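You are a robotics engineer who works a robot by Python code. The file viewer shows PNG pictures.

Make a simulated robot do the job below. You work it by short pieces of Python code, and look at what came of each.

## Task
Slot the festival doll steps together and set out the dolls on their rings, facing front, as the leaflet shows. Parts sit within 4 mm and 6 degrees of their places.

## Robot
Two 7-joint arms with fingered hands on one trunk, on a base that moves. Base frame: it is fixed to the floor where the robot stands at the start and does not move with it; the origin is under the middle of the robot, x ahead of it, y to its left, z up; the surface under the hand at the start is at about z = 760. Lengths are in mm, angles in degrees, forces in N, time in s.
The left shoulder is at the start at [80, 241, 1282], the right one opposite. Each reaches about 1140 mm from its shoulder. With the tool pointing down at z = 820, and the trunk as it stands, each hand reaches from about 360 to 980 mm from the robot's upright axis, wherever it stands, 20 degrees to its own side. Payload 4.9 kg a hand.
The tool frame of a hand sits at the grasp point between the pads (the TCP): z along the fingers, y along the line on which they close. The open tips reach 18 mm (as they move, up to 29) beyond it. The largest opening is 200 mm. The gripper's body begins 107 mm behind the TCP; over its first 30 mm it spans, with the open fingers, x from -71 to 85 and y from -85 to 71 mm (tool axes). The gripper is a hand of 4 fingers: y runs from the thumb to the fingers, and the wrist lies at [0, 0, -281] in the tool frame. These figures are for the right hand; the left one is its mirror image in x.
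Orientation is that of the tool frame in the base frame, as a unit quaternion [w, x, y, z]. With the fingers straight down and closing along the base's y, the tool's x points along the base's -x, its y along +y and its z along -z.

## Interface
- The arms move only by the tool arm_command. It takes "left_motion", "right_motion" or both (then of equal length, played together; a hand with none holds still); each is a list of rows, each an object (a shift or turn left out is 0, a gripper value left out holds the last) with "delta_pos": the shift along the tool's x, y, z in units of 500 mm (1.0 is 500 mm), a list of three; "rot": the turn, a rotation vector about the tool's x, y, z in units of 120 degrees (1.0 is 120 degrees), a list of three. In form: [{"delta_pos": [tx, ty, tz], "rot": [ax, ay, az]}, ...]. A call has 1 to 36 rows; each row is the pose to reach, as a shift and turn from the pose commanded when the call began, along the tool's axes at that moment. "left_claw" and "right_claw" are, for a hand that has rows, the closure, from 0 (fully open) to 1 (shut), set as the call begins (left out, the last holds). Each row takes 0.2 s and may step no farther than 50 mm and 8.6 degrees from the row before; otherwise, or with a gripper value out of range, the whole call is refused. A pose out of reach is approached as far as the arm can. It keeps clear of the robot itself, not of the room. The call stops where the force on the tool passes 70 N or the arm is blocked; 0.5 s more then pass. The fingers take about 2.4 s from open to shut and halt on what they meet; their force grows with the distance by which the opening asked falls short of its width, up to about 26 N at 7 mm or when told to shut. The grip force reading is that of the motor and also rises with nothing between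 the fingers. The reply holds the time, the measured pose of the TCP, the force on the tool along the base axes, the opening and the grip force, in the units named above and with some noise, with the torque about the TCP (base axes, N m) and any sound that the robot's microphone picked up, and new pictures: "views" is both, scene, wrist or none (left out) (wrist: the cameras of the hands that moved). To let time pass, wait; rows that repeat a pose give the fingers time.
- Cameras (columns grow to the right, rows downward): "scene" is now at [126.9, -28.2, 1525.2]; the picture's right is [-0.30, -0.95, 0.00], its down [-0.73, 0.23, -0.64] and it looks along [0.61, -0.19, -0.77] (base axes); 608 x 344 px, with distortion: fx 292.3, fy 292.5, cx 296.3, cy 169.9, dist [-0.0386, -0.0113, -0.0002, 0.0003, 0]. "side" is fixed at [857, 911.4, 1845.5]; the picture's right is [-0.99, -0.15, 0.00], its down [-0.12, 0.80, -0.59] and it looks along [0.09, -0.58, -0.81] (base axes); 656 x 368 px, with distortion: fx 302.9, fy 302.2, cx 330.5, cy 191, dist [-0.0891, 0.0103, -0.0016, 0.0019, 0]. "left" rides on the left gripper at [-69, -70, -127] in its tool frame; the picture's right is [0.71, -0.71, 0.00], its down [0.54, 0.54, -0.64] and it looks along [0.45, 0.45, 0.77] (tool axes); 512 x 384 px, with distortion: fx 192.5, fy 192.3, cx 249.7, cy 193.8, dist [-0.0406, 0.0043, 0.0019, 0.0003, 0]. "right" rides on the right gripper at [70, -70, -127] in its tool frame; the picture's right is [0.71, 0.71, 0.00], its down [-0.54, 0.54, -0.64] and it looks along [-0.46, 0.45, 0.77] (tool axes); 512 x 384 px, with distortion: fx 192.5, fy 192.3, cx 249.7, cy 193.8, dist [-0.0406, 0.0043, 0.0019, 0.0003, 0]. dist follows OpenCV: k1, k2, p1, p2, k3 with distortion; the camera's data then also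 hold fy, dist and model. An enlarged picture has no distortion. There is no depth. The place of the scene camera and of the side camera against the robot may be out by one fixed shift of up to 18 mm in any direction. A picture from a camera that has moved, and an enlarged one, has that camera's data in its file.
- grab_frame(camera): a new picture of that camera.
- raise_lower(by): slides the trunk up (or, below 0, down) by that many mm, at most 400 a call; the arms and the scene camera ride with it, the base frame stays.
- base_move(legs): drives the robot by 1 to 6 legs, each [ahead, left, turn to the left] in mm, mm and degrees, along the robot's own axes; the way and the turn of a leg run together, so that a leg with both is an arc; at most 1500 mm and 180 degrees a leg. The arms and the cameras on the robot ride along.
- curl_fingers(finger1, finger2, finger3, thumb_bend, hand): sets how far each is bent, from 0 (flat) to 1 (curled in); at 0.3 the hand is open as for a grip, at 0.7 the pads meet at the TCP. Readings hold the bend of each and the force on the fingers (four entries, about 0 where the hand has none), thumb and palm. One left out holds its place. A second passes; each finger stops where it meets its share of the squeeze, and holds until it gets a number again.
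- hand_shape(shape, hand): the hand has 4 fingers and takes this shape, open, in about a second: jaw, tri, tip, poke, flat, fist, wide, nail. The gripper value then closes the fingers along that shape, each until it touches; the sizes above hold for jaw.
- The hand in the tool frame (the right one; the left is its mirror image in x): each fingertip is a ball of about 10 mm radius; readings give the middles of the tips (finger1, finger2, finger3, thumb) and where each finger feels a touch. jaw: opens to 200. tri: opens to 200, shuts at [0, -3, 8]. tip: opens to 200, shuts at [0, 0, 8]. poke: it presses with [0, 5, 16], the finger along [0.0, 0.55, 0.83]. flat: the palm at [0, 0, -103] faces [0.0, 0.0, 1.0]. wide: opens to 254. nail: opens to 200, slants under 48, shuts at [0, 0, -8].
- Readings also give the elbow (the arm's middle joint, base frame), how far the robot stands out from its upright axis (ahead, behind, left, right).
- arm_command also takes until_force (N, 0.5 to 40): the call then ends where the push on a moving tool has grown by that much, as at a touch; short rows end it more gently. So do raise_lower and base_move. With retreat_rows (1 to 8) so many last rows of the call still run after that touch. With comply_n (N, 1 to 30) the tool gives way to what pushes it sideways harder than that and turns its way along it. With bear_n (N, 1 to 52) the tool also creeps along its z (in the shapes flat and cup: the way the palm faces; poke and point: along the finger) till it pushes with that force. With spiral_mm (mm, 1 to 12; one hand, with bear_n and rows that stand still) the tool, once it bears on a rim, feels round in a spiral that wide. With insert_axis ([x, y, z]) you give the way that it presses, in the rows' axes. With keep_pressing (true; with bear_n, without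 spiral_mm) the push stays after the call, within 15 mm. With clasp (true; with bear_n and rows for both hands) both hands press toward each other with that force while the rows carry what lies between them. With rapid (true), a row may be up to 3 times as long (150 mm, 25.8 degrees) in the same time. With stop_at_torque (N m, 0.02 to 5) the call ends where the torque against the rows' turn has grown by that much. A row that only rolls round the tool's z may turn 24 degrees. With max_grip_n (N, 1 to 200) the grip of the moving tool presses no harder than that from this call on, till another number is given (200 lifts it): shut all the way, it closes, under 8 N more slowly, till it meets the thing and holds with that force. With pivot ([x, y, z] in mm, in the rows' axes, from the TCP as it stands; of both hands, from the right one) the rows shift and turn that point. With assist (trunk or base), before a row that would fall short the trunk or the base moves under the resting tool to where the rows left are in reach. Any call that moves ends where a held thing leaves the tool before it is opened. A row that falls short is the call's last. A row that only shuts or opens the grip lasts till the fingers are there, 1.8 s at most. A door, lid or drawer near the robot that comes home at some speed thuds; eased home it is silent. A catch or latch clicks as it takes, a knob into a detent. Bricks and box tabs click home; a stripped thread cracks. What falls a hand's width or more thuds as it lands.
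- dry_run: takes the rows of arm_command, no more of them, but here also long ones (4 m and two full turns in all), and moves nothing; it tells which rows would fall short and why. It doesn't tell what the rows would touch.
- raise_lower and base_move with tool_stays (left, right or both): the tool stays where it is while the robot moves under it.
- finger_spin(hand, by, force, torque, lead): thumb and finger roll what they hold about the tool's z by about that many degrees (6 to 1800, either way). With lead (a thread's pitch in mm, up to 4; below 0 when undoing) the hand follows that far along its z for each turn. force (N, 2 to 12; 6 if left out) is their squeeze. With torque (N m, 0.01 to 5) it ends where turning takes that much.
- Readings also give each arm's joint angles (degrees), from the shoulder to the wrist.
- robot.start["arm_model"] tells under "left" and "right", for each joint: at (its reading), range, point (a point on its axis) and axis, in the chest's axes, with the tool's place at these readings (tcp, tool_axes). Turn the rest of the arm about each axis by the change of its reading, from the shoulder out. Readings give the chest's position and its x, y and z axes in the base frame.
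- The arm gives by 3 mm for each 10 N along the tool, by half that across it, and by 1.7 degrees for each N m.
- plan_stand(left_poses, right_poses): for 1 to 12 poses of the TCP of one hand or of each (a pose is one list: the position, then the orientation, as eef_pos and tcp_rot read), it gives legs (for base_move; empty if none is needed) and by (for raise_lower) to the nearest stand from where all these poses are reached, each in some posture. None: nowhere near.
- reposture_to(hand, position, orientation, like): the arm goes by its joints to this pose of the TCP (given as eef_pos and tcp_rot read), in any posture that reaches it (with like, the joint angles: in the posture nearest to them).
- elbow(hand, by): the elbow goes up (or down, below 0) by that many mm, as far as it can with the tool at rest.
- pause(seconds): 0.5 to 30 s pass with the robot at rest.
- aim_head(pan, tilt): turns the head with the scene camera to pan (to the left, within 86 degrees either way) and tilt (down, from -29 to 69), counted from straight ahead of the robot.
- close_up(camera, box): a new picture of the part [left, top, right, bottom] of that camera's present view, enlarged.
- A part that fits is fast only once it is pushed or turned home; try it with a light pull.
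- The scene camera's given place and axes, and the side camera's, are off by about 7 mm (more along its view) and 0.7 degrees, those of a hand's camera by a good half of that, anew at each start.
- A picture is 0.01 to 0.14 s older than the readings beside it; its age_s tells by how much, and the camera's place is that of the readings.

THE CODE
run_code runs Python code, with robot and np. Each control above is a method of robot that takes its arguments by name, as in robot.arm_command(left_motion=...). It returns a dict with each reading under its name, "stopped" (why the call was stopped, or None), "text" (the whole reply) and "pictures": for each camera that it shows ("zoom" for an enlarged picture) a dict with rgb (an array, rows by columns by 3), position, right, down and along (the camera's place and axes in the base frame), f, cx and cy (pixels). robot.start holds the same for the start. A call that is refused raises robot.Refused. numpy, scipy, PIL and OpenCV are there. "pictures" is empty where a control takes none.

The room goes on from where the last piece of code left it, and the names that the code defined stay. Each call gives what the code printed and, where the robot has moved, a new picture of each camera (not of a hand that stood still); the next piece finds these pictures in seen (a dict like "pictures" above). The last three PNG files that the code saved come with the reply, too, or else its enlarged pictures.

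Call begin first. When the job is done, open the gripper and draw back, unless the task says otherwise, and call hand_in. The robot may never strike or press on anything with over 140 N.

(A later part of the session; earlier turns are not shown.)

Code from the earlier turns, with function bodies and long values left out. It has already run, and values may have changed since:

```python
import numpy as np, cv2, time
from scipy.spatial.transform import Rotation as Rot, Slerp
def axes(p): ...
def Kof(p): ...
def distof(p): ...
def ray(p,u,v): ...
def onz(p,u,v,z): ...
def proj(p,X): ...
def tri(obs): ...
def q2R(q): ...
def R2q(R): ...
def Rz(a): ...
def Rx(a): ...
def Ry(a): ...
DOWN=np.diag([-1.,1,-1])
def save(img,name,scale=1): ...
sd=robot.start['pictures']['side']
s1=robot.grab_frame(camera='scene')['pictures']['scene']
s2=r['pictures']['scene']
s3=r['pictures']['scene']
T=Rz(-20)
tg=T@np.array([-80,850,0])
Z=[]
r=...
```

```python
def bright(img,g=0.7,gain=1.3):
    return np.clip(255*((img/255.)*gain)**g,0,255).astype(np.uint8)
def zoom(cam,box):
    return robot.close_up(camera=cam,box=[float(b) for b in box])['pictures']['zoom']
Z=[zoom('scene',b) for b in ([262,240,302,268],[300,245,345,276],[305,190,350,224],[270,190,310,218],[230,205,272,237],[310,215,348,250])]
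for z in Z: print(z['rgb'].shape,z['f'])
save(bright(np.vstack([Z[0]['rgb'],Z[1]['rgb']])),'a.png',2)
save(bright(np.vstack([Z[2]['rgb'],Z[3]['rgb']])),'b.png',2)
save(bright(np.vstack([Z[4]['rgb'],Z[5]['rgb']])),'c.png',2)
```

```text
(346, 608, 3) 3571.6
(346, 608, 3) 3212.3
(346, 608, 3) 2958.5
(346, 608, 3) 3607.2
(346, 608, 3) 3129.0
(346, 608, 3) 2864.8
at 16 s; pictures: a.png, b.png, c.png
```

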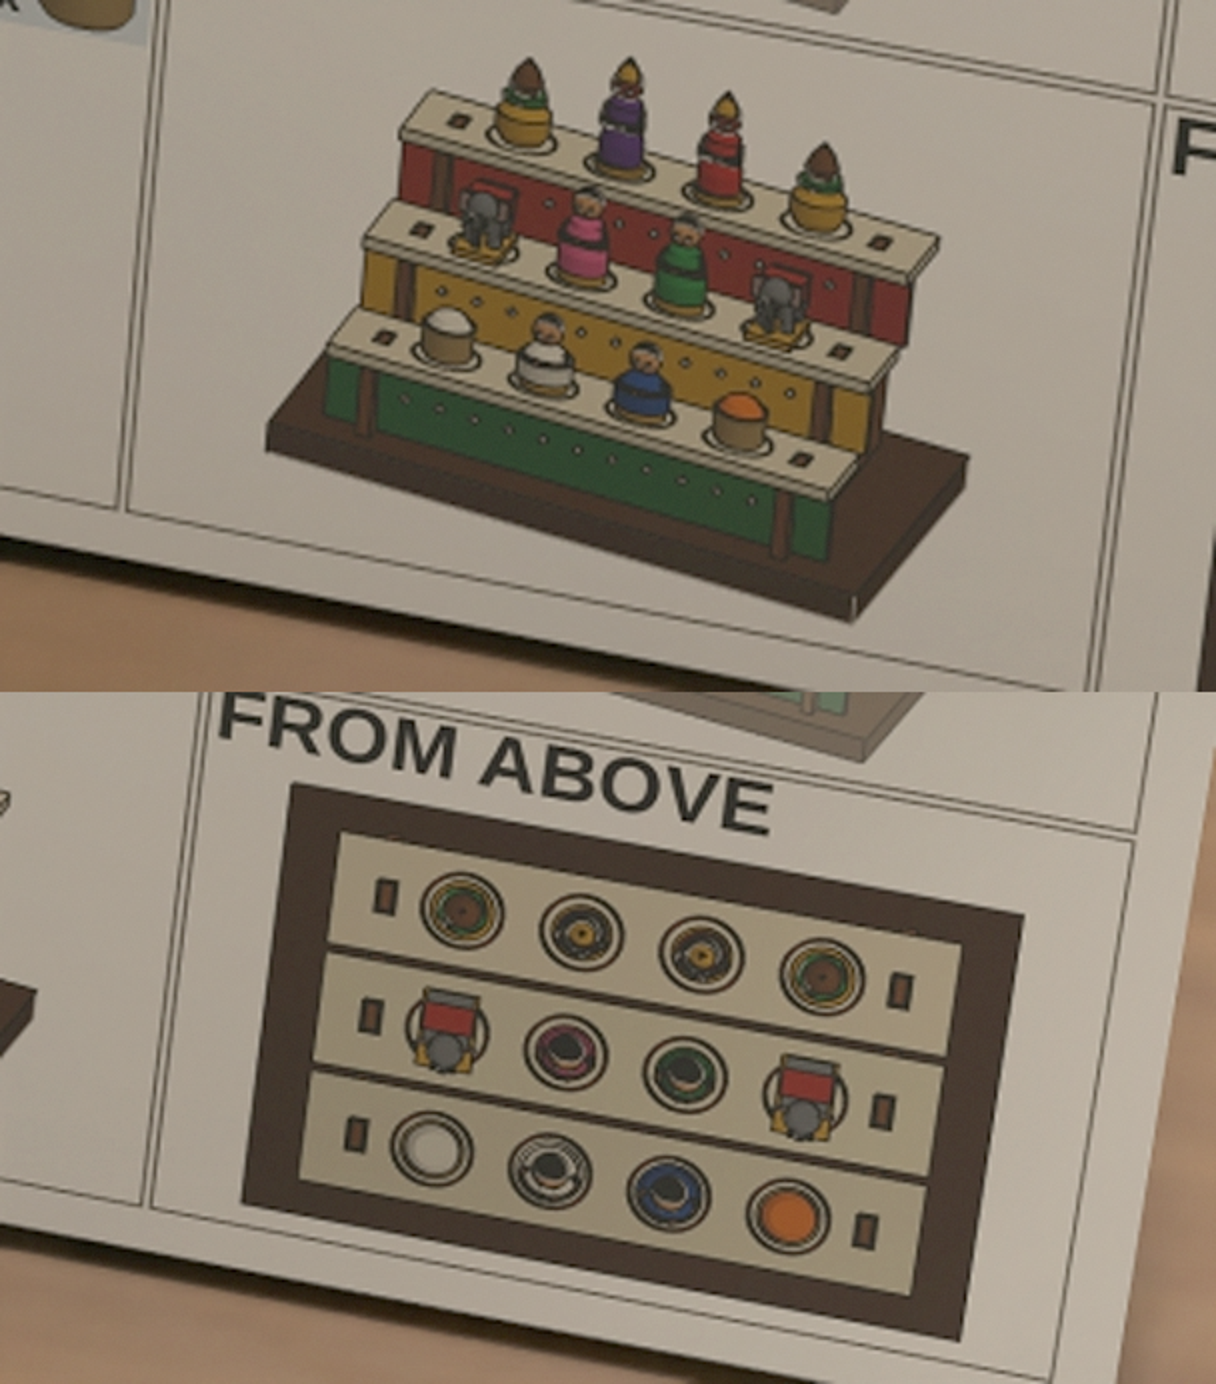

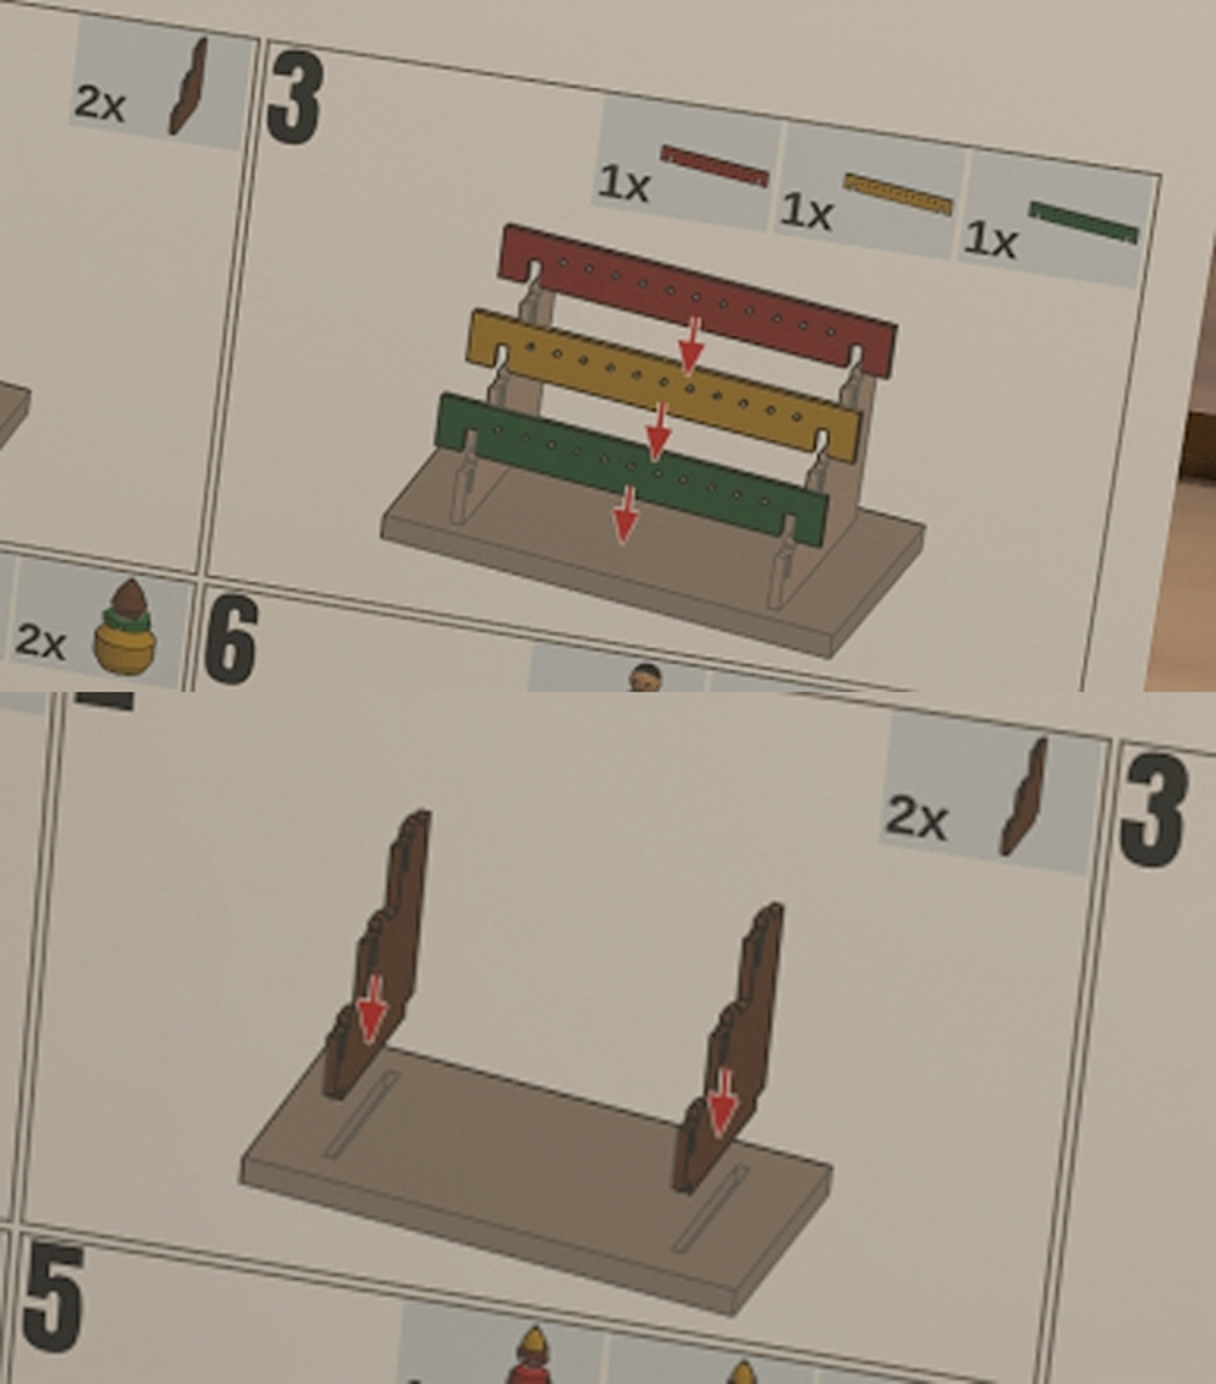

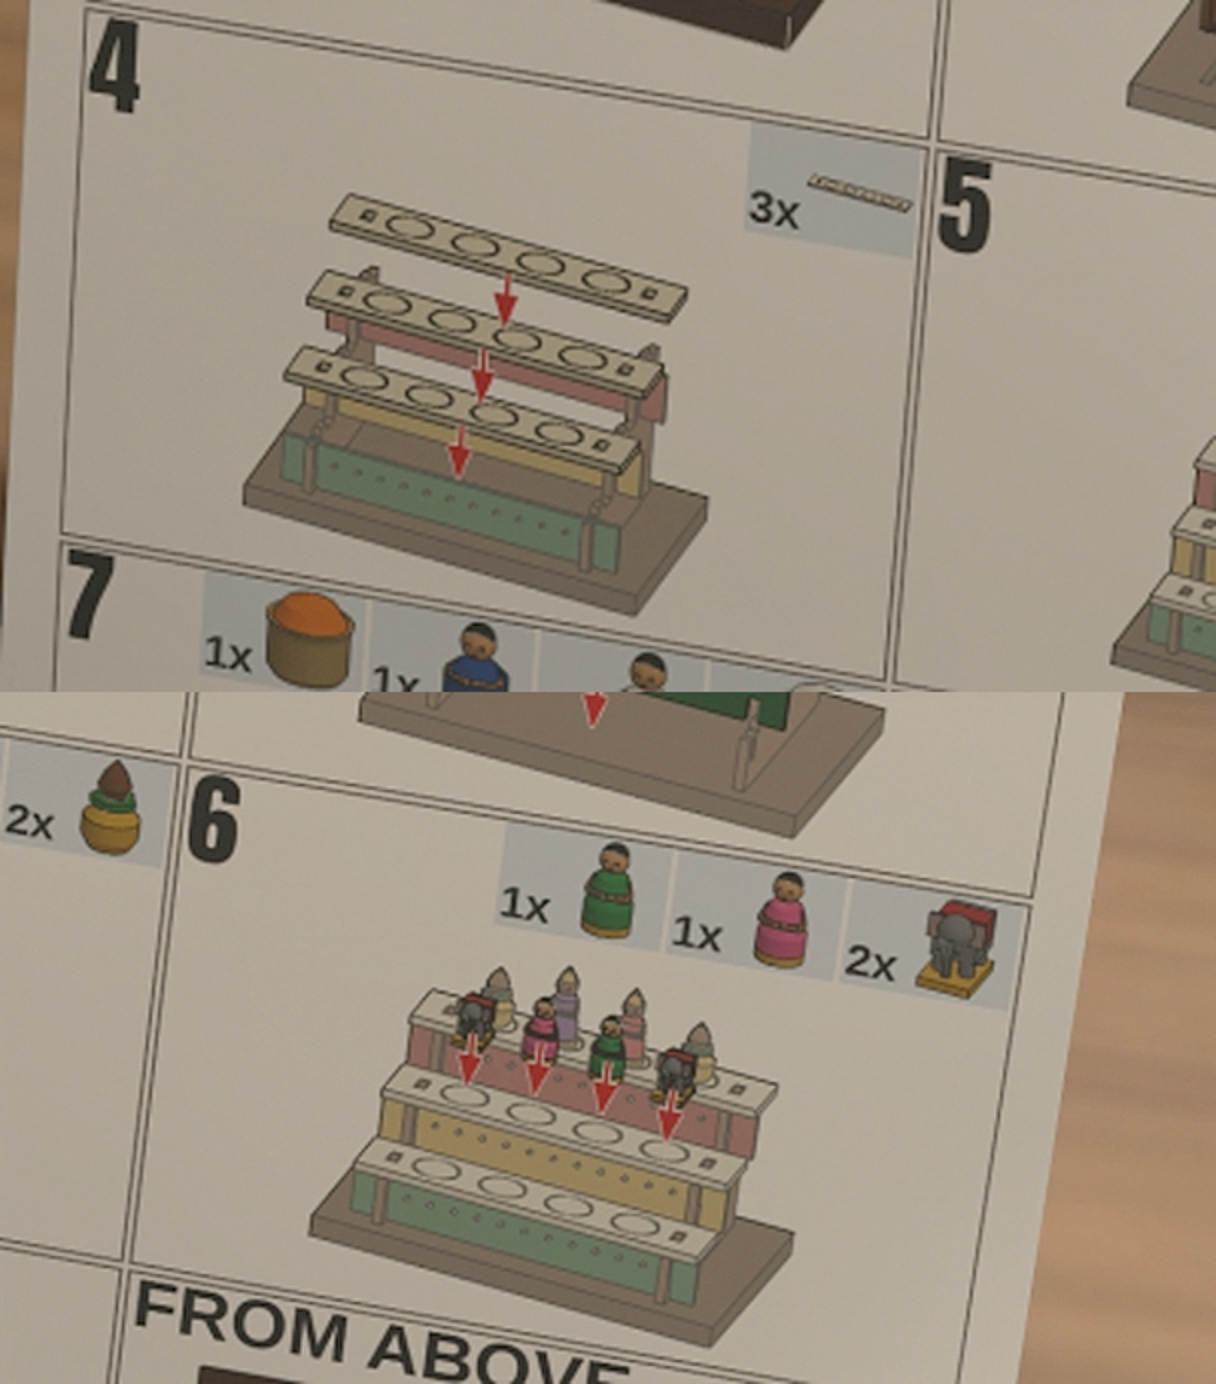

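```python
lib2=r'''
TR=Rz(-20)   # table frame axes in base frame
def toT(X): return np.array(X,float)@TR
def toB(X): return np.array(X,float)@TR.T
S={}
def upd(r):
    for k,v in r.items():
        if k not in ('pictures','text'): S[k]=v
    return r
def pose(h):
    return toT(S[h+'_eef_pos']), TR.T@q2R(S[h+'_tcp_rot'])
def basepose():
    x,y,a=S['robot x, y, heading']; p=toT([x,y,0]); return np.array([p[0],p[1],a+20])
def drive(X,Y,A=0,**kw):
    b=basepose(); d=Rz(-b[2])@np.array([X-b[0],Y-b[1],0])
    legs=[[float(d[0]),float(d[1]),0.]]
    if abs(A-b[2])>1.0: legs.append([0,0,float(A-b[2])])
    r=upd(robot.base_move(legs=legs,**kw))
    print('base',basepose(),r['stopped'])
    return r
def Tpic(p):
    q=dict(p)
    for k in ('position','right','down','along'): q[k]=toT(p[k])
    return q
def bright(img,g=0.7,gain=1.3):
    return np.clip(255*((img/255.)*gain)**g,0,255).astype(np.uint8)
def zoom(cam,box):
    r=robot.close_up(camera=cam,box=[float(b) for b in box]); upd(r)
    q=Tpic(r['pictures']['zoom']); q['cam']=cam
    if cam in('left','right'): q['tool']=pose(cam)
    return q
def grab(cam):
    r=robot.grab_frame(camera=cam); upd(r)
    q=Tpic(r['pictures'][cam]); q['cam']=cam
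    if cam in('left','right'): q['tool']=pose(cam)
    return q
'''
open('lib2.py','w').write(lib2); exec(lib2)
r=robot.grab_frame(camera='scene'); print(r.keys()); upd(r)
print(basepose())
sA=grab('scene')
zA=zoom('scene',[315,160,415,225])
print({k:v for k,v in zA.items() if k!='rgb'})
drive(60,600)
upd(robot.aim_head(pan=0,tilt=48))
sB=grab('scene')
save(bright(sA['rgb']),'a.png',2);save(bright(sB['rgb']),'b.png',2)
```

```text
dict_keys(['stopped', 'text', 'taken', 'pictures'])
Traceback (most recent call last):
  File "code9", line 41, in <module>
    print(basepose())
          ~~~~~~~~^^
KeyError: 'robot x, y, heading'
at 16 s; pictures: none, as the robot has not moved
```

```python
print(r['taken'], r['text'])
upd(robot.pause(seconds=0.5))
print(basepose())
sA=grab('scene')
zA=zoom('scene',[315,160,415,225])
print({k:v for k,v in zA.items() if k!='rgb'})
drive(60,600)
upd(robot.aim_head(pan=0,tilt=48))
sB=grab('scene')
save(bright(sA['rgb']),'a.png',2);save(bright(sB['rgb']),'b.png',2)
```

```text
taken
[-85.21 829.69   0.3 ]
{'position': array([  55.44,  851.73, 1667.2 ]), 'right': array([ 0.18, -0.98, -0.  ]), 'down': array([-0.66, -0.12, -0.74]), 'along': array([ 0.73,  0.13, -0.67]), 'f': 1542.2, 'cx': -61.1, 'cy': 52.5, 'age_s': 0.028, 'cam': 'scene'}
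base [ 64.19 597.27  -0.1 ] None
at 20 s; pictures: scene, right, left, side, a.png, b.png
```

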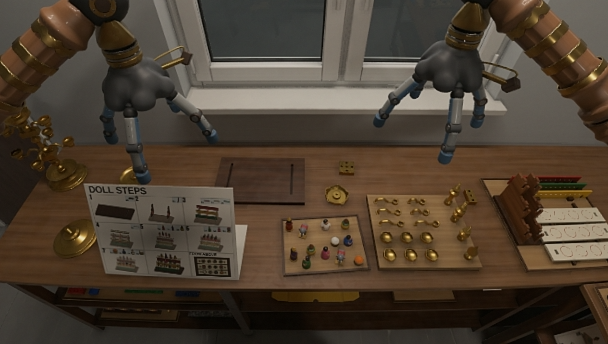

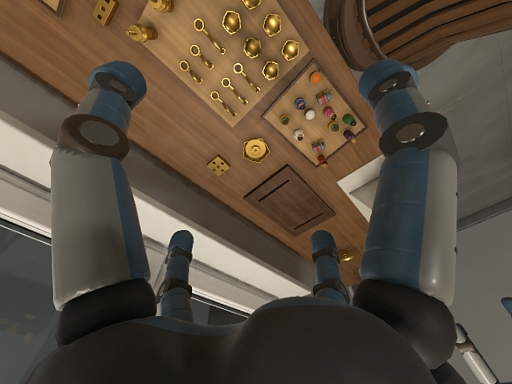

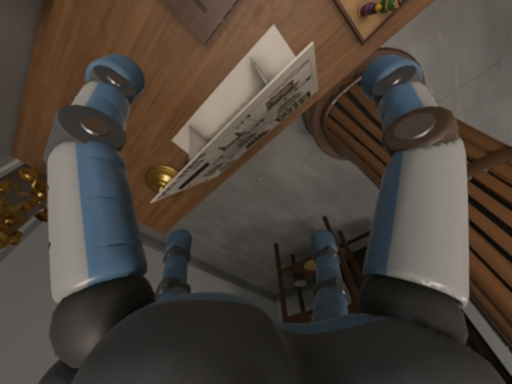

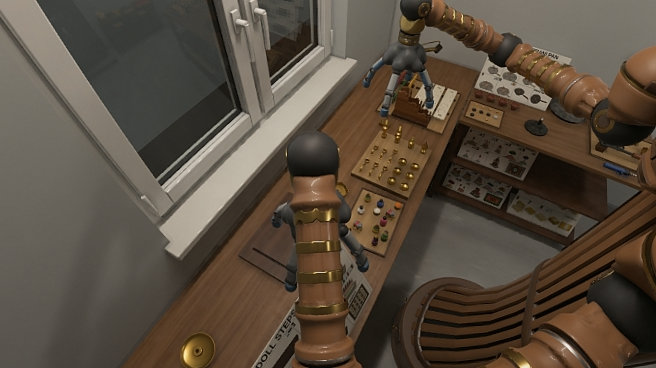

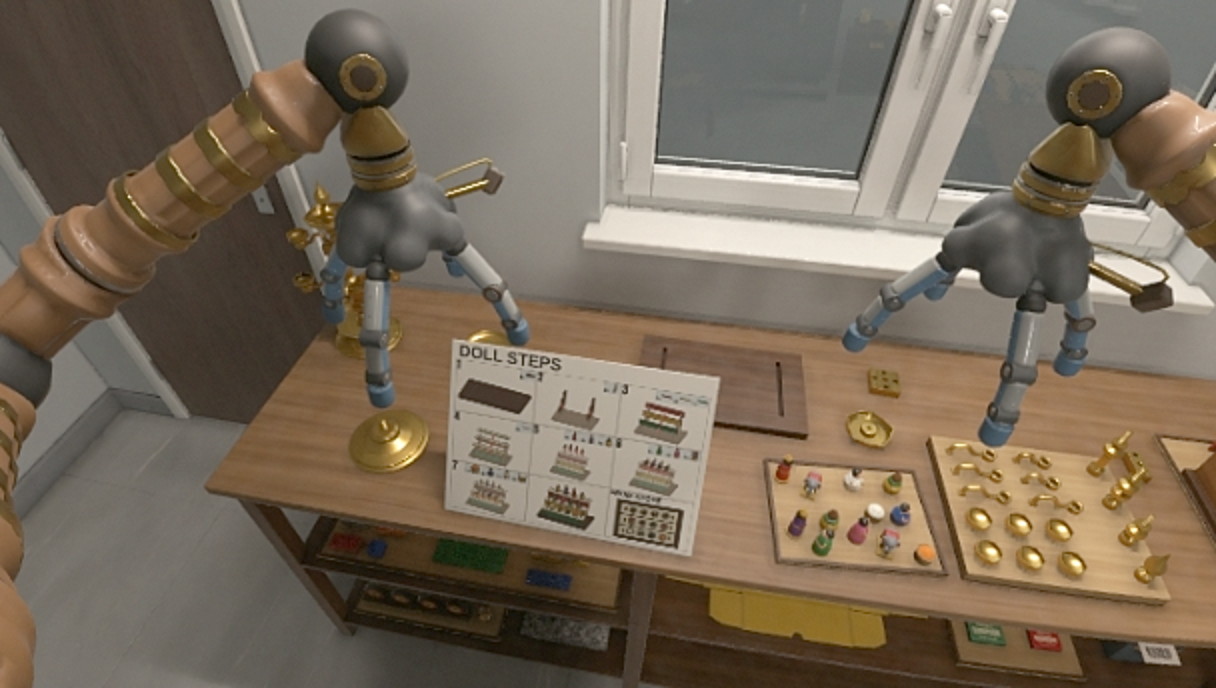

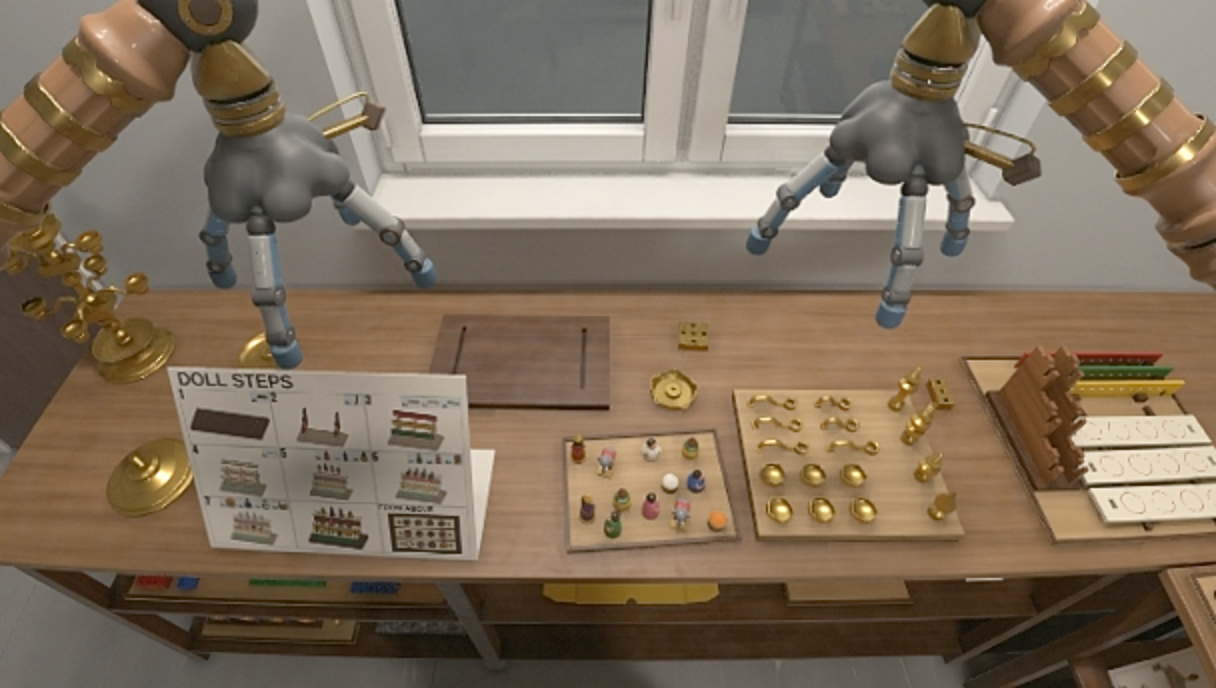

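```python
sdT=Tpic(sd)
def t3(a,b,c=None):
    o=[(sA,a[0]/2,a[1]/2),(sB,b[0]/2,b[1]/2)]
    if c: o.append((sdT,c[0],c[1]))
    return tri(o)
print('sill L',t3((583,239),(352,218),(166,249)))
print('sill R',t3((1214,309),(1014,220),(357,61)))
print('leaf TR',t3((720,378),(467,376),(339,237)))
print('leaf TL',t3((453,340),(169,367)))
print('base FR',t3((808,435),(609,405),(332,213)))
print('base BR',t3((802,353),(609,317),(289,193)))
print('base BL',t3((646,336),(443,315),(240,256)))
lib3=r'''
CMD={}
def sync(h):
    p,R=pose(h); CMD[h]=(p.copy(),R.copy())
def rows_to(h,wps,step=40,astep=7,start=None):
    p0,R0=start or CMD[h]
    rows=[];p,R=p0,R0;ps=[]
    for (p1,R1) in wps:
        p1=np.array(p1,float)
        rv=Rot.from_matrix(R.T@R1).as_rotvec()
        n=max(1,int(np.ceil(np.linalg.norm(p1-p)/step-1e-9)),int(np.ceil(np.degrees(np.linalg.norm(rv))/astep-1e-9)))
        for i in range(1,n+1):
            ps.append((p+(p1-p)*i/n, R@Rot.from_rotvec(rv*i/n).as_matrix()))
        p,R=p1,R1
    return ps
def torows(ps,p0,R0):
    return [dict(delta_pos=(R0.T@(p-p0)/500).tolist(),rot=(np.degrees(Rot.from_matrix(R0.T@R).as_rotvec())/120).tolist()) for p,R in ps]
def brief(h):
    p,R=pose(h)
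    e=Rot.from_matrix(R@DOWN.T).as_euler('zyx',degrees=True)
    return f"{h[0]} p={p} zyx={e} F={toT(S[h+'_force'])} M={toT(S[h+'_ft_torque'])} w={S[h+'_gripper_width']} g={S[h+'_finger_force']}"
def go(h,p=None,R=None,wps=None,step=40,astep=7,hold=0,claw=None,quiet=False,**kw):
    if wps is None:
        wps=[(CMD[h][0] if p is None else p, CMD[h][1] if R is None else R)]
    ps=rows_to(h,wps,step,astep)
    ps=ps+[ps[-1]]*hold
    r=None
    while ps:
        n=min(len(ps),36)
        # keep the turn within one call under 115 deg and the shift under 490 mm
        p0,R0=CMD[h]
        for i in range(n):
            if np.degrees(Rot.from_matrix(R0.T@ps[i][1]).magnitude())>115 or np.abs(R0.T@(ps[i][0]-p0)).max()>490:
                n=i;break
        ch,ps=ps[:n],ps[n:]
        a={h+'_motion':torows(ch,p0,R0)}
        if claw is not None: a[h+'_claw']=float(claw)
        r=upd(robot.arm_command(**a,**kw))
        CMD[h]=(ch[-1][0].copy(),ch[-1][1].copy())
        pm,Rm=pose(h)
        if r['stopped']:
            print('STOPPED:',r['stopped']); sync(h); break
        if np.linalg.norm(pm-CMD[h][0])>6 and not any(k in kw for k in('bear_n','comply_n')):
            print('OFF by',pm-CMD[h][0]); print(r['text'][-400:]); break
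    if not quiet: print(brief(h))
    return r
def dry(h,wps):
    p0,R0=CMD[h]
    return robot.dry_run(**{h+'_motion':torows([(np.array(p,float),R) for p,R in wps],p0,R0)})['text']
def Rd(yaw): return Rz(yaw)@DOWN
'''
open('lib3.py','w').write(lib3); exec(lib3)
sync('left');sync('right');print(brief('left'));print(brief('right'))
print(dry('right',[([900,650,1000],Rd(0)),([950,770,900],Rd(0)),([950,900,900],Rd(0))]))
```

```text
sill L (array([1132.09, 1064.73,  975.87]), [4.9, 10.5, 14.7])
sill R (array([1070.53, -180.7 , 1004.52]), [2.0, 9.4, 10.6])
leaf TR (array([ 674.79,  772.79, 1046.02]), [3.6, 4.9, 7.0])
leaf TL (array([ 698.88, 1195.12, 1036.69]), [0.7, 0.7])
base FR (array([804.18, 575.39, 797.93]), [2.3, 3.9, 6.0])
base BR (array([1011.81,  575.13,  809.72]), [8.1, 6.2, 13.0])
base BL (array([1012.14,  908.19,  811.1 ]), [4.6, 6.3, 10.9])
l p=[ 668.69  891.57 1217.4 ] zyx=[-0.04  0.11 -0.02] F=[ 0.51 -0.24  0.4 ] M=[0.02 0.01 0.01] w=199.8 g=0.2
r p=[ 713.24  299.61 1226.5 ] zyx=[ 0.08  0.11 -0.02] F=[ 0.9  -0.42 -0.1 ] M=[-0.02  0.    0.03] w=199.9 g=0.0
right hand would fall short: row 2, 3 (row 2: the arm is stretched; short by 97.0 mm and 0.0 degrees; no clear posture reaches the last pose from here; it does with the base 141.0 mm ahead and 141.0 to the left and the trunk moved by -150.0; with assist the robot looks for a place from which the rows are in reach)
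right fingertips at the last pose, as now bent (base frame): [[1097.0, 557.0, 893.0], [1237.0, 622.0, 893.0], [1302.0, 482.0, 893.0], [1162.0, 417.0, 893.0]]
at 20 s; pictures: scene, side
```

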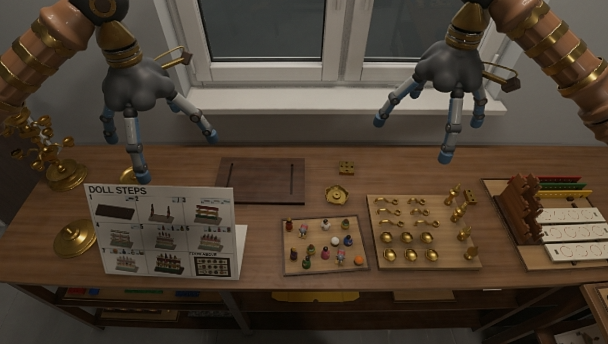

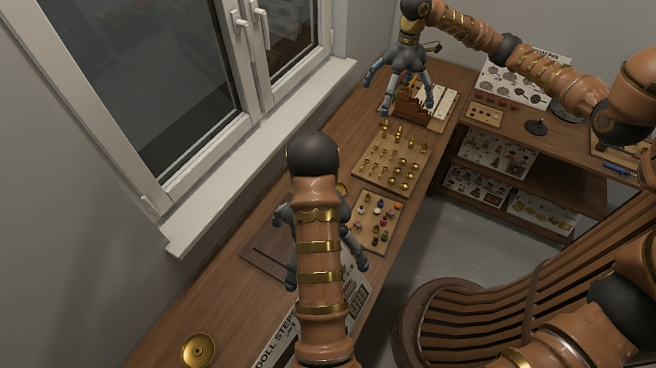

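```python
b=basepose()
print(dry('left',[([b[0]+500,b[1]+380,1180],Rd(0)),([b[0]+330,b[1]+480,1150],Rd(0))]))
print(dry('left',[([b[0]+500,b[1]+380,1180],Rd(20)),([b[0]+300,b[1]+560,1150],Rd(60))]))
r=upd(robot.hand_shape(shape='tip',hand='right')); print(r['text'])
```

```text
every row is in reach
left fingertips at the last pose, as now bent (base frame): [[841.0, 840.0, 1143.0], [775.0, 981.0, 1143.0], [634.0, 915.0, 1142.0], [700.0, 774.0, 1142.0]]
left hand would fall short: row 2 (row 2: joint 1, 6 at its end (1 is at the shoulder); short by 62.0 mm and 9.0 degrees; another posture of the arm reaches the last pose; with assist the robot looks for a place from which the rows are in reach)
left fingertips at the last pose, as now bent (base frame): [[821.0, 1034.0, 1143.0], [666.0, 1047.0, 1143.0], [653.0, 892.0, 1142.0], [808.0, 879.0, 1143.0]]
time_s: 21.1
left_eef_pos: [933.3, 609.2, 1217.4]
left_tcp_rot: [-0.001, 0.174, 0.985, 0.0]
left_force: [-0.8, -0.9, 0.2]
left_ft_torque: [-0.02, -0.01, 0.03]
left_gripper_width: 199.8
left_finger_force: 0.0
left_shape: jaw
left_bend: [0.3, 0.3, 0.3, 0.3]
left_finger forces: [0.0, 0.0, 0.0, 0.0, 0.1, 0.0]
left_fingertips: [[-110.2, -0.3, 8.1], [0.5, 109.3, 8.6], [109.7, -0.3, 8.3], [-0.1, -109.9, 8.1]]
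left_joint angles: [55.4, 76.9, -67.7, 115.5, 87.0, -115.4, 146.7]
left_elbow: [799.8, 964.7, 1325.0]
right_eef_pos: [772.7, 37.6, 1226.5]
right_tcp_rot: [-0.001, 0.173, 0.985, 0.0]
right_force: [-0.1, 0.7, 0.2]
right_ft_torque: [0.06, -0.01, -0.03]
right_gripper_width: 199.9
right_finger_force: 0.1
right_shape: tip
right_bend: [0.0, 0.3, 0.0, 0.3]
right_finger forces: [0.1, 0.0, 0.1, 0.0, 0.0, 0.0]
right_fingertips: [[143.8, -0.4, -11.4], [0.5, 108.6, 7.3], [-144.2, 0.1, -11.0], [-0.4, -110.4, 7.7]]
right_joint angles: [52.5, 78.1, -66.6, 107.6, 84.8, -115.6, -38.6]
right_elbow: [425.0, -118.4, 1336.0]
trunk travel left (down, up): [-429.0, 411.0]
robot x, y, heading: [264.5, 539.5, -20.1]
stands out: [808.0, 300.0, 672.0, 660.0]
chest position: [270.4, 539.1, 1410.4]
chest axes: [[0.9399, -0.3415, -0.0046], [0.3415, 0.9399, 0.0], [0.0044, -0.0016, 1.0]]
head pan, tilt: [0.1, 48.0]
at 21 s; pictures: scene, side
```

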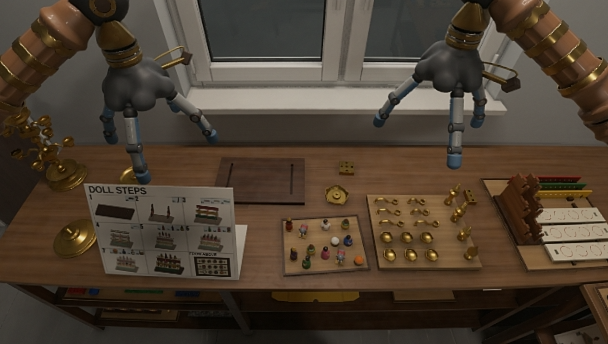

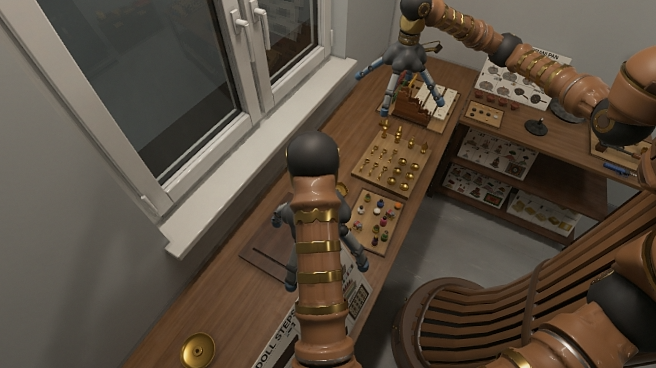

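```python
b=basepose()
go('left',wps=[([b[0]+480,b[1]+380,1215],Rd(0)),([b[0]+330,b[1]+470,1180],Rd(0))])
upd(robot.hand_shape(shape='fist',hand='left'))
print(S['left_joint angles'],toT(S['left_elbow']),S['stands out'])
drive(90,60)
upd(robot.aim_head(pan=-25,tilt=52))
sync('right');sync('left')
sC=grab('scene')
save(bright(sC['rgb']),'a.png',2)
```

```text
l p=[ 392.89 1068.09 1181.2 ] zyx=[-0.04  0.11 -0.02] F=[ 0.42 -0.27  0.1 ] M=[0.02 0.01 0.01] w=199.8 g=0.1
[106.9, 79.3, -75.3, 145.1, 95.8, -107.1, 127.7] [  54.51 1275.89 1336.8 ] [810.0, 300.0, 758.0, 658.0]
base [88.46 52.84 -0.3 ] None
at 31 s; pictures: scene, right, left, side, a.png
```

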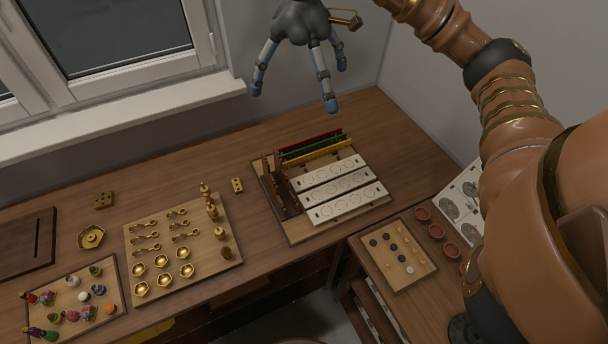

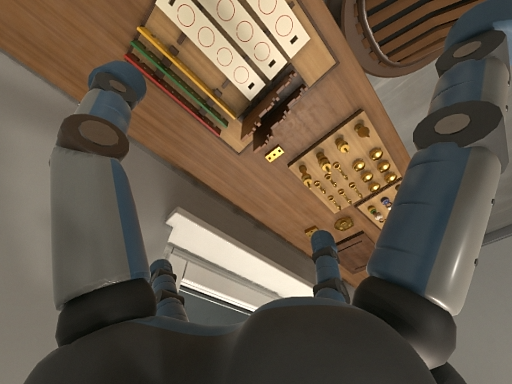

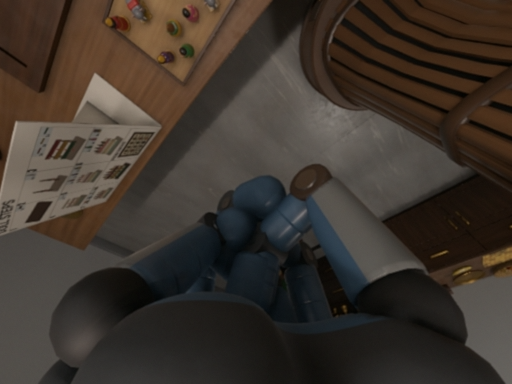

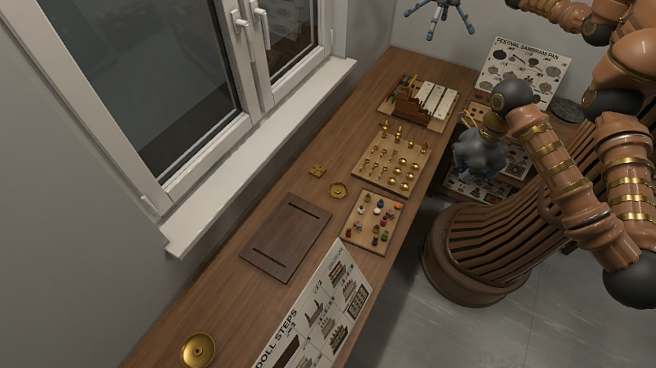

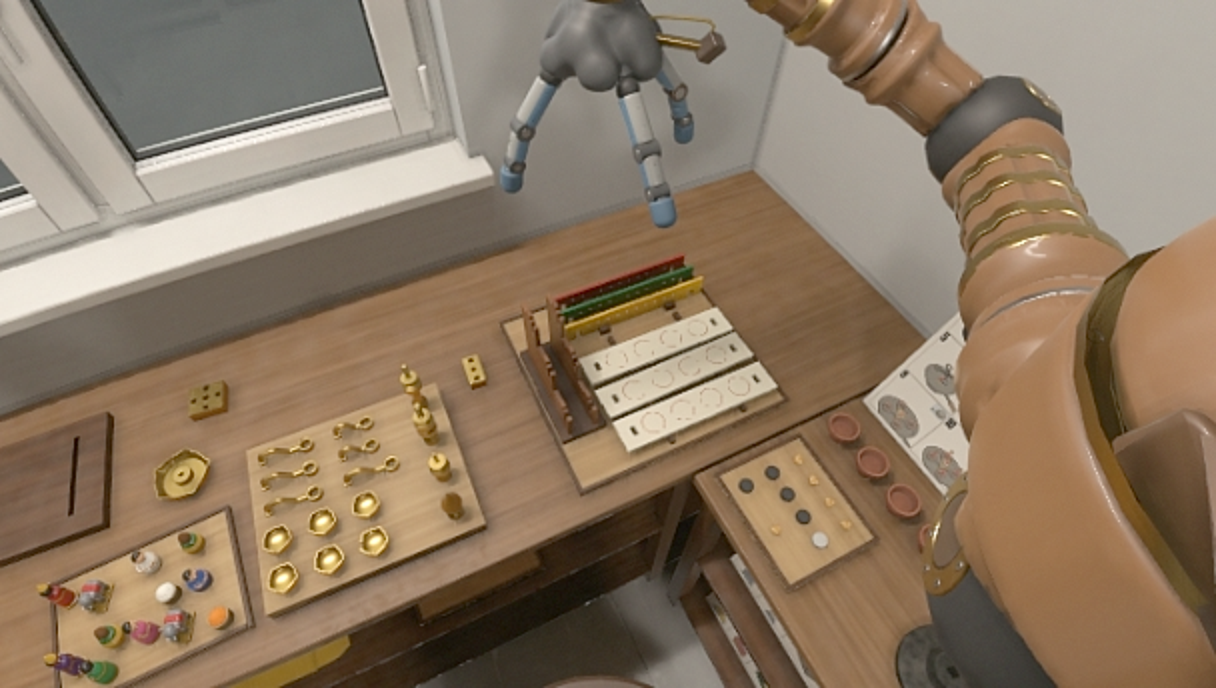

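```python
z1=zoom('scene',[245,120,400,250]); z2=zoom('scene',[245,140,325,225]); z3=zoom('scene',[270,120,365,175])
z4=zoom('right',[200,55,330,160]); z5=zoom('right',[115,10,255,145])
save(bright(np.vstack([z1['rgb'],z2['rgb']])),'a.png',2)
save(bright(np.vstack([z3['rgb']])),'b.png',2)
save(bright(np.vstack([z4['rgb'],z5['rgb']])),'c.png',2)
```

```text
at 31 s; pictures: a.png, b.png, c.png
```

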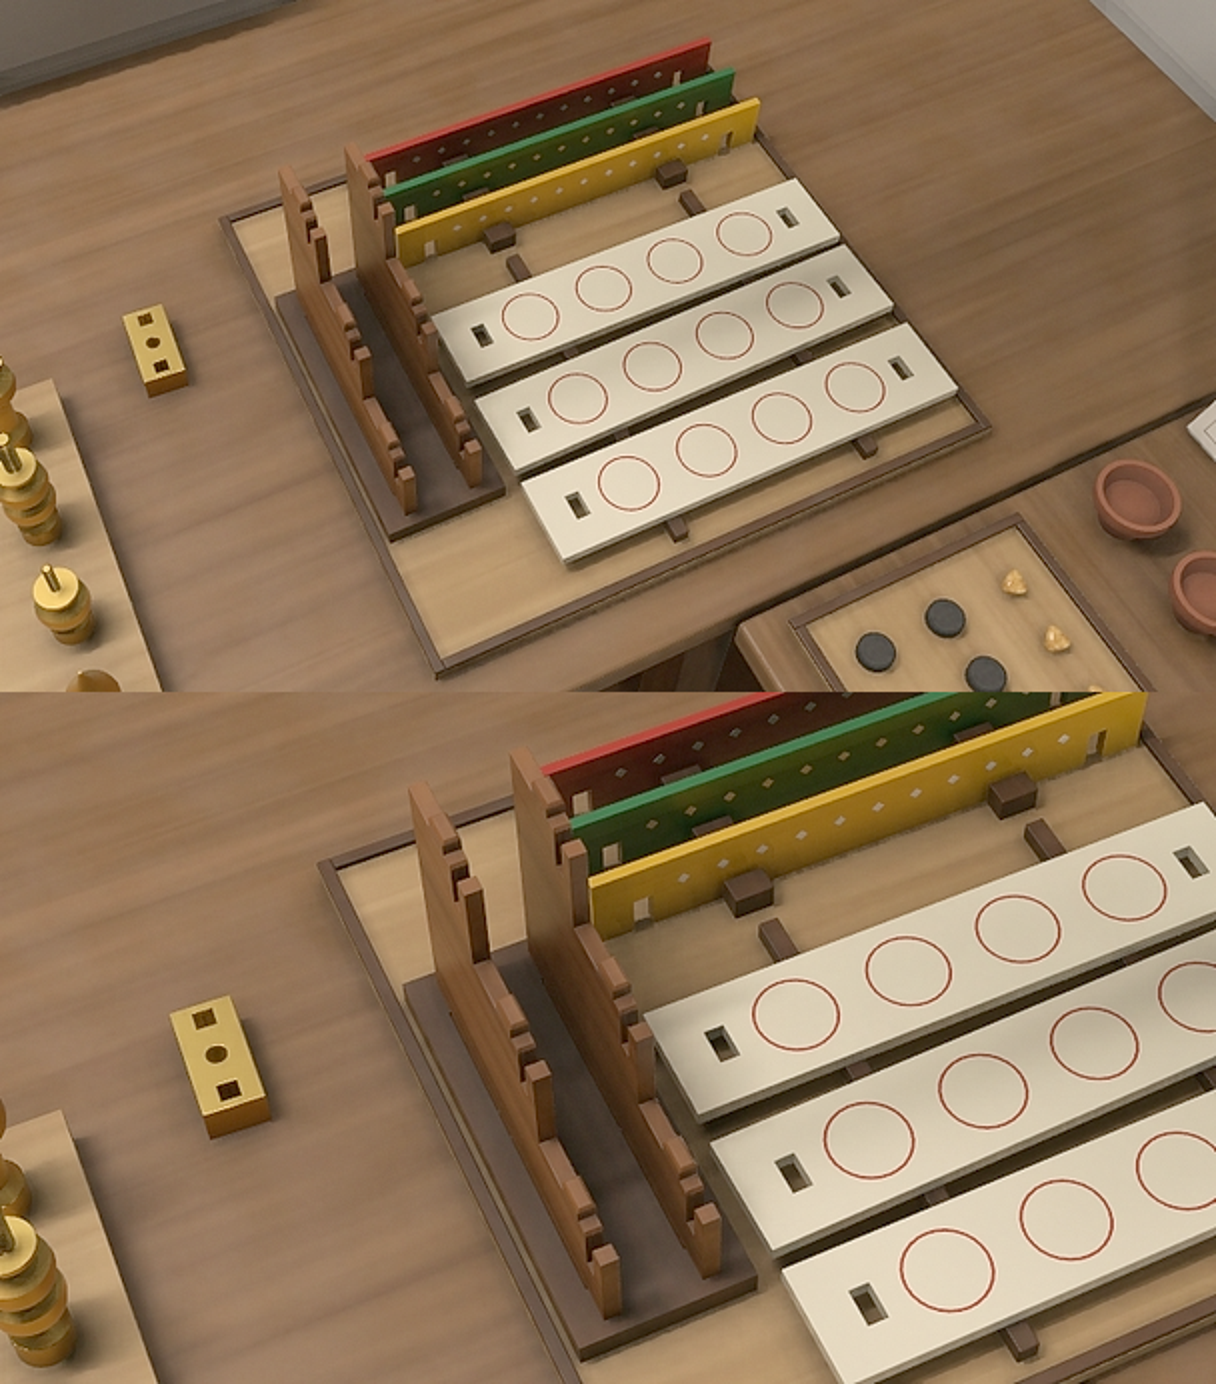

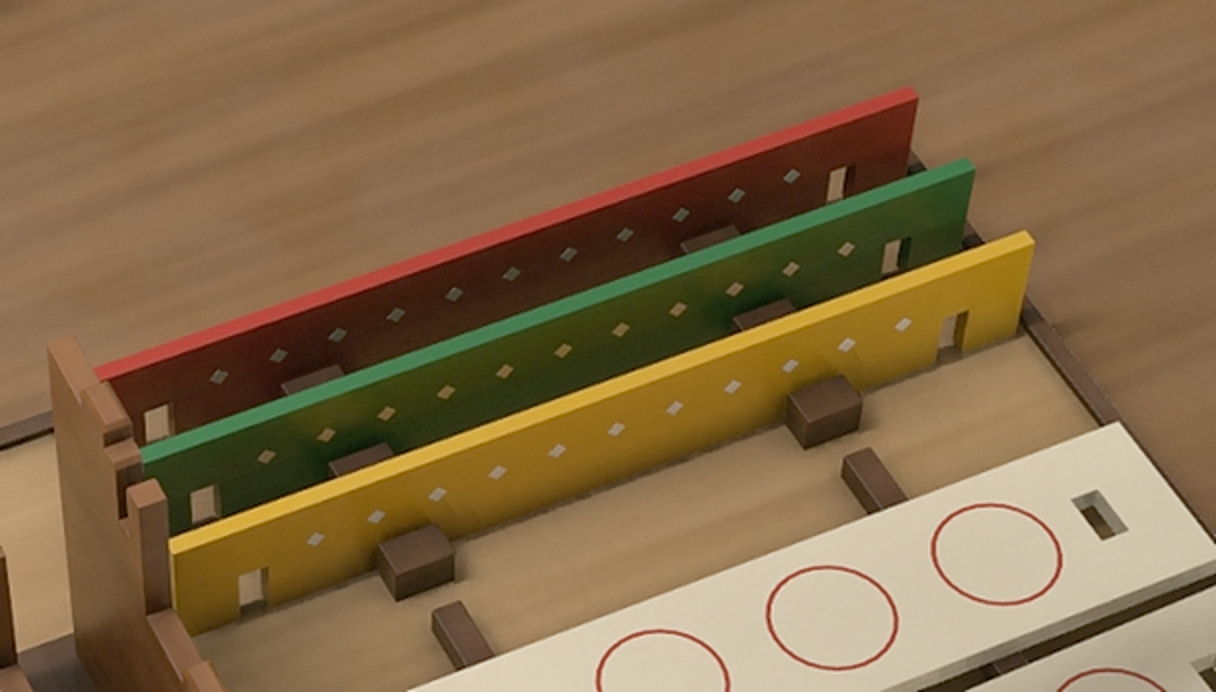

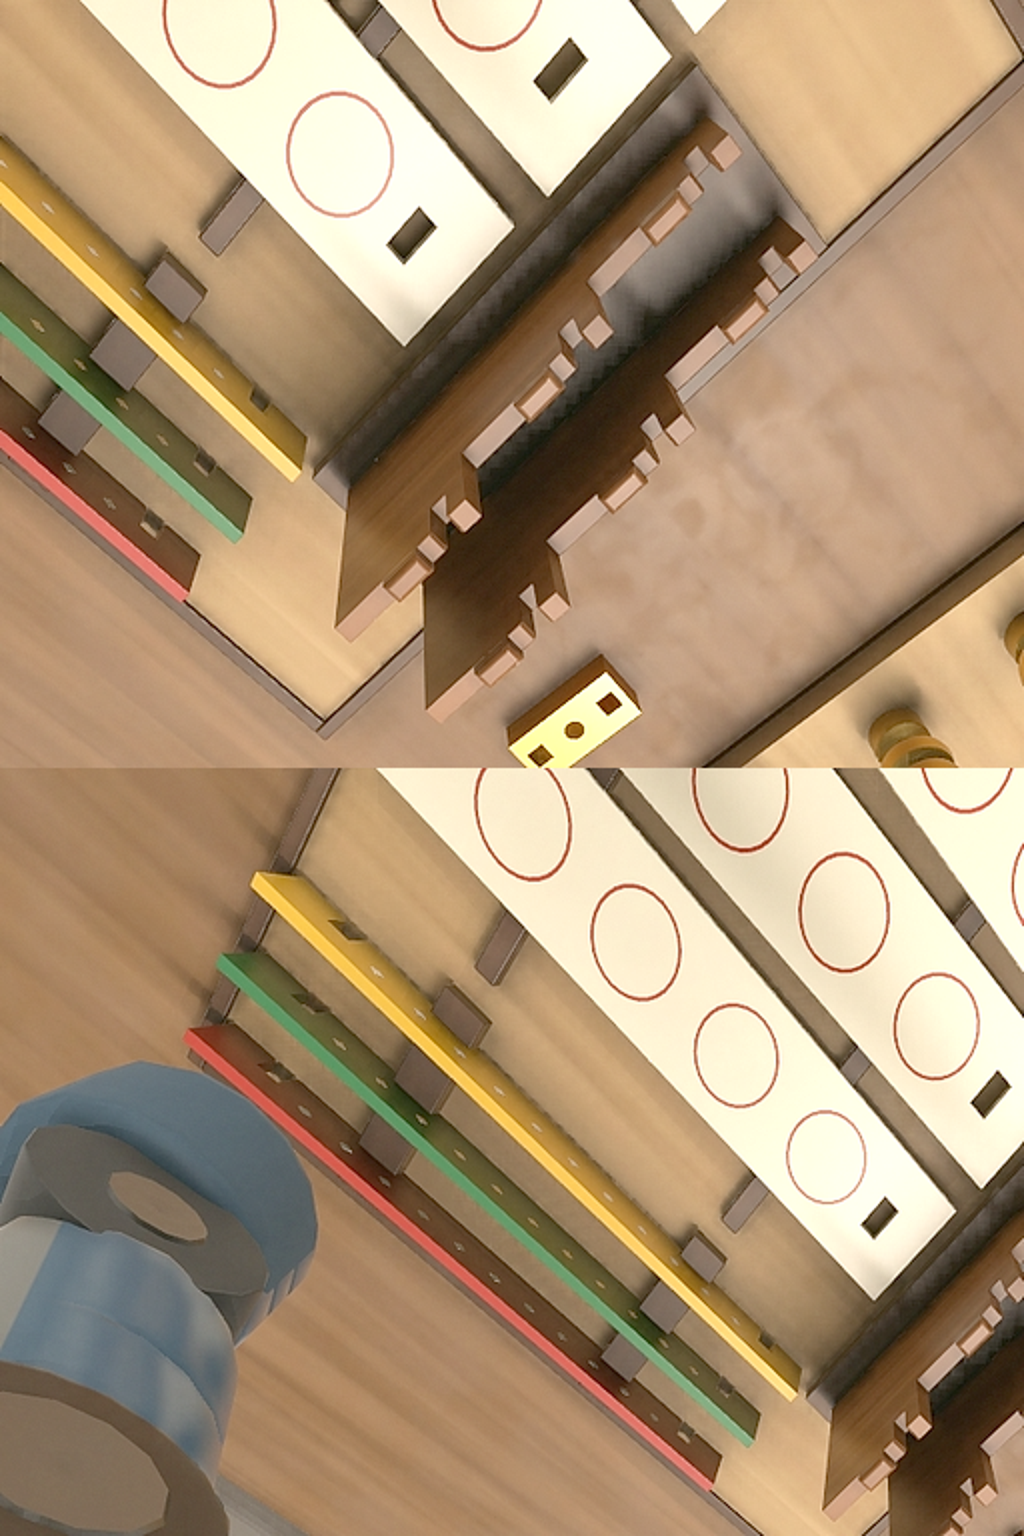

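```python
def tt(*a): 
    X,e=tri([(p,(u+.5)/2-.5,(v+.5)/2-.5) for p,u,v in a]); return X,e
print('sideL back top',tt((z1,281,171),(z4,441,723)))
print('sideR back top',tt((z1,346,149),(z4,350,641)))
print('tread back ring L',tt((z1,531,317),(z4,341,154)))
print('tread back ring R',tt((z1,744,234),(z5,523,817-768)))
print('yellow L top',tt((z1,397,231),(z4,297,480)))
print('yellow R top',tt((z1,759,101),(z5,256,878-768)))
print('red R top',tt((z1,710,40),(z5,188,1033-768)))
print('side-table leaflet top', tri([(sC,0,0),(sdT,497,36)]) if False else '')
print(brief('right'),S['right_joint angles'])
for yaw in (-135,-90,-45,0,45,90,135,180):
    print(yaw,dry('right',[([700,-350,1100],Rd(yaw/2)),([700,-350,1020],Rd(yaw))]).split('\n')[0])
```

```text
sideL back top (array([ 817.76, -151.13,  936.76]), [3.4, 3.4])
sideR back top (array([ 817.61, -194.1 ,  937.13]), [3.2, 3.2])
tread back ring L (array([ 732.83, -282.66,  815.85]), [1.1, 1.1])
tread back ring R (array([ 731.25, -443.09,  821.69]), [1.8, 1.8])
yellow L top (array([ 818.06, -224.42,  841.37]), [2.2, 2.2])
yellow R top (array([ 809.29, -496.61,  856.36]), [2.8, 2.8])
red R top (array([ 869.46, -492.11,  865.58]), [1.7, 1.7])
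side-table leaflet top 
r p=[ 736.47 -249.56 1225.1 ] zyx=[-0.28  0.09 -0.13] F=[ 0.2  -0.25 -0.2 ] M=[ 0.   -0.01 -0.01] w=199.7 g=0.0 [52.4, 78.2, -66.8, 107.2, 84.8, -115.4, -38.8]
-135 every row is in reach
-90 every row is in reach
-45 every row is in reach
0 every row is in reach
45 every row is in reach
90 every row is in reach
135 right hand would fall short: row 2 (row 2: joint 7 at its end (1 is at the shoulder); short by 10.0 mm and 10.0 degrees; another posture of the arm reaches the last pose; with assist the robot looks for a place from which the rows are in reach)
180 every row is in reach
at 31 s; pictures: scene, side
```

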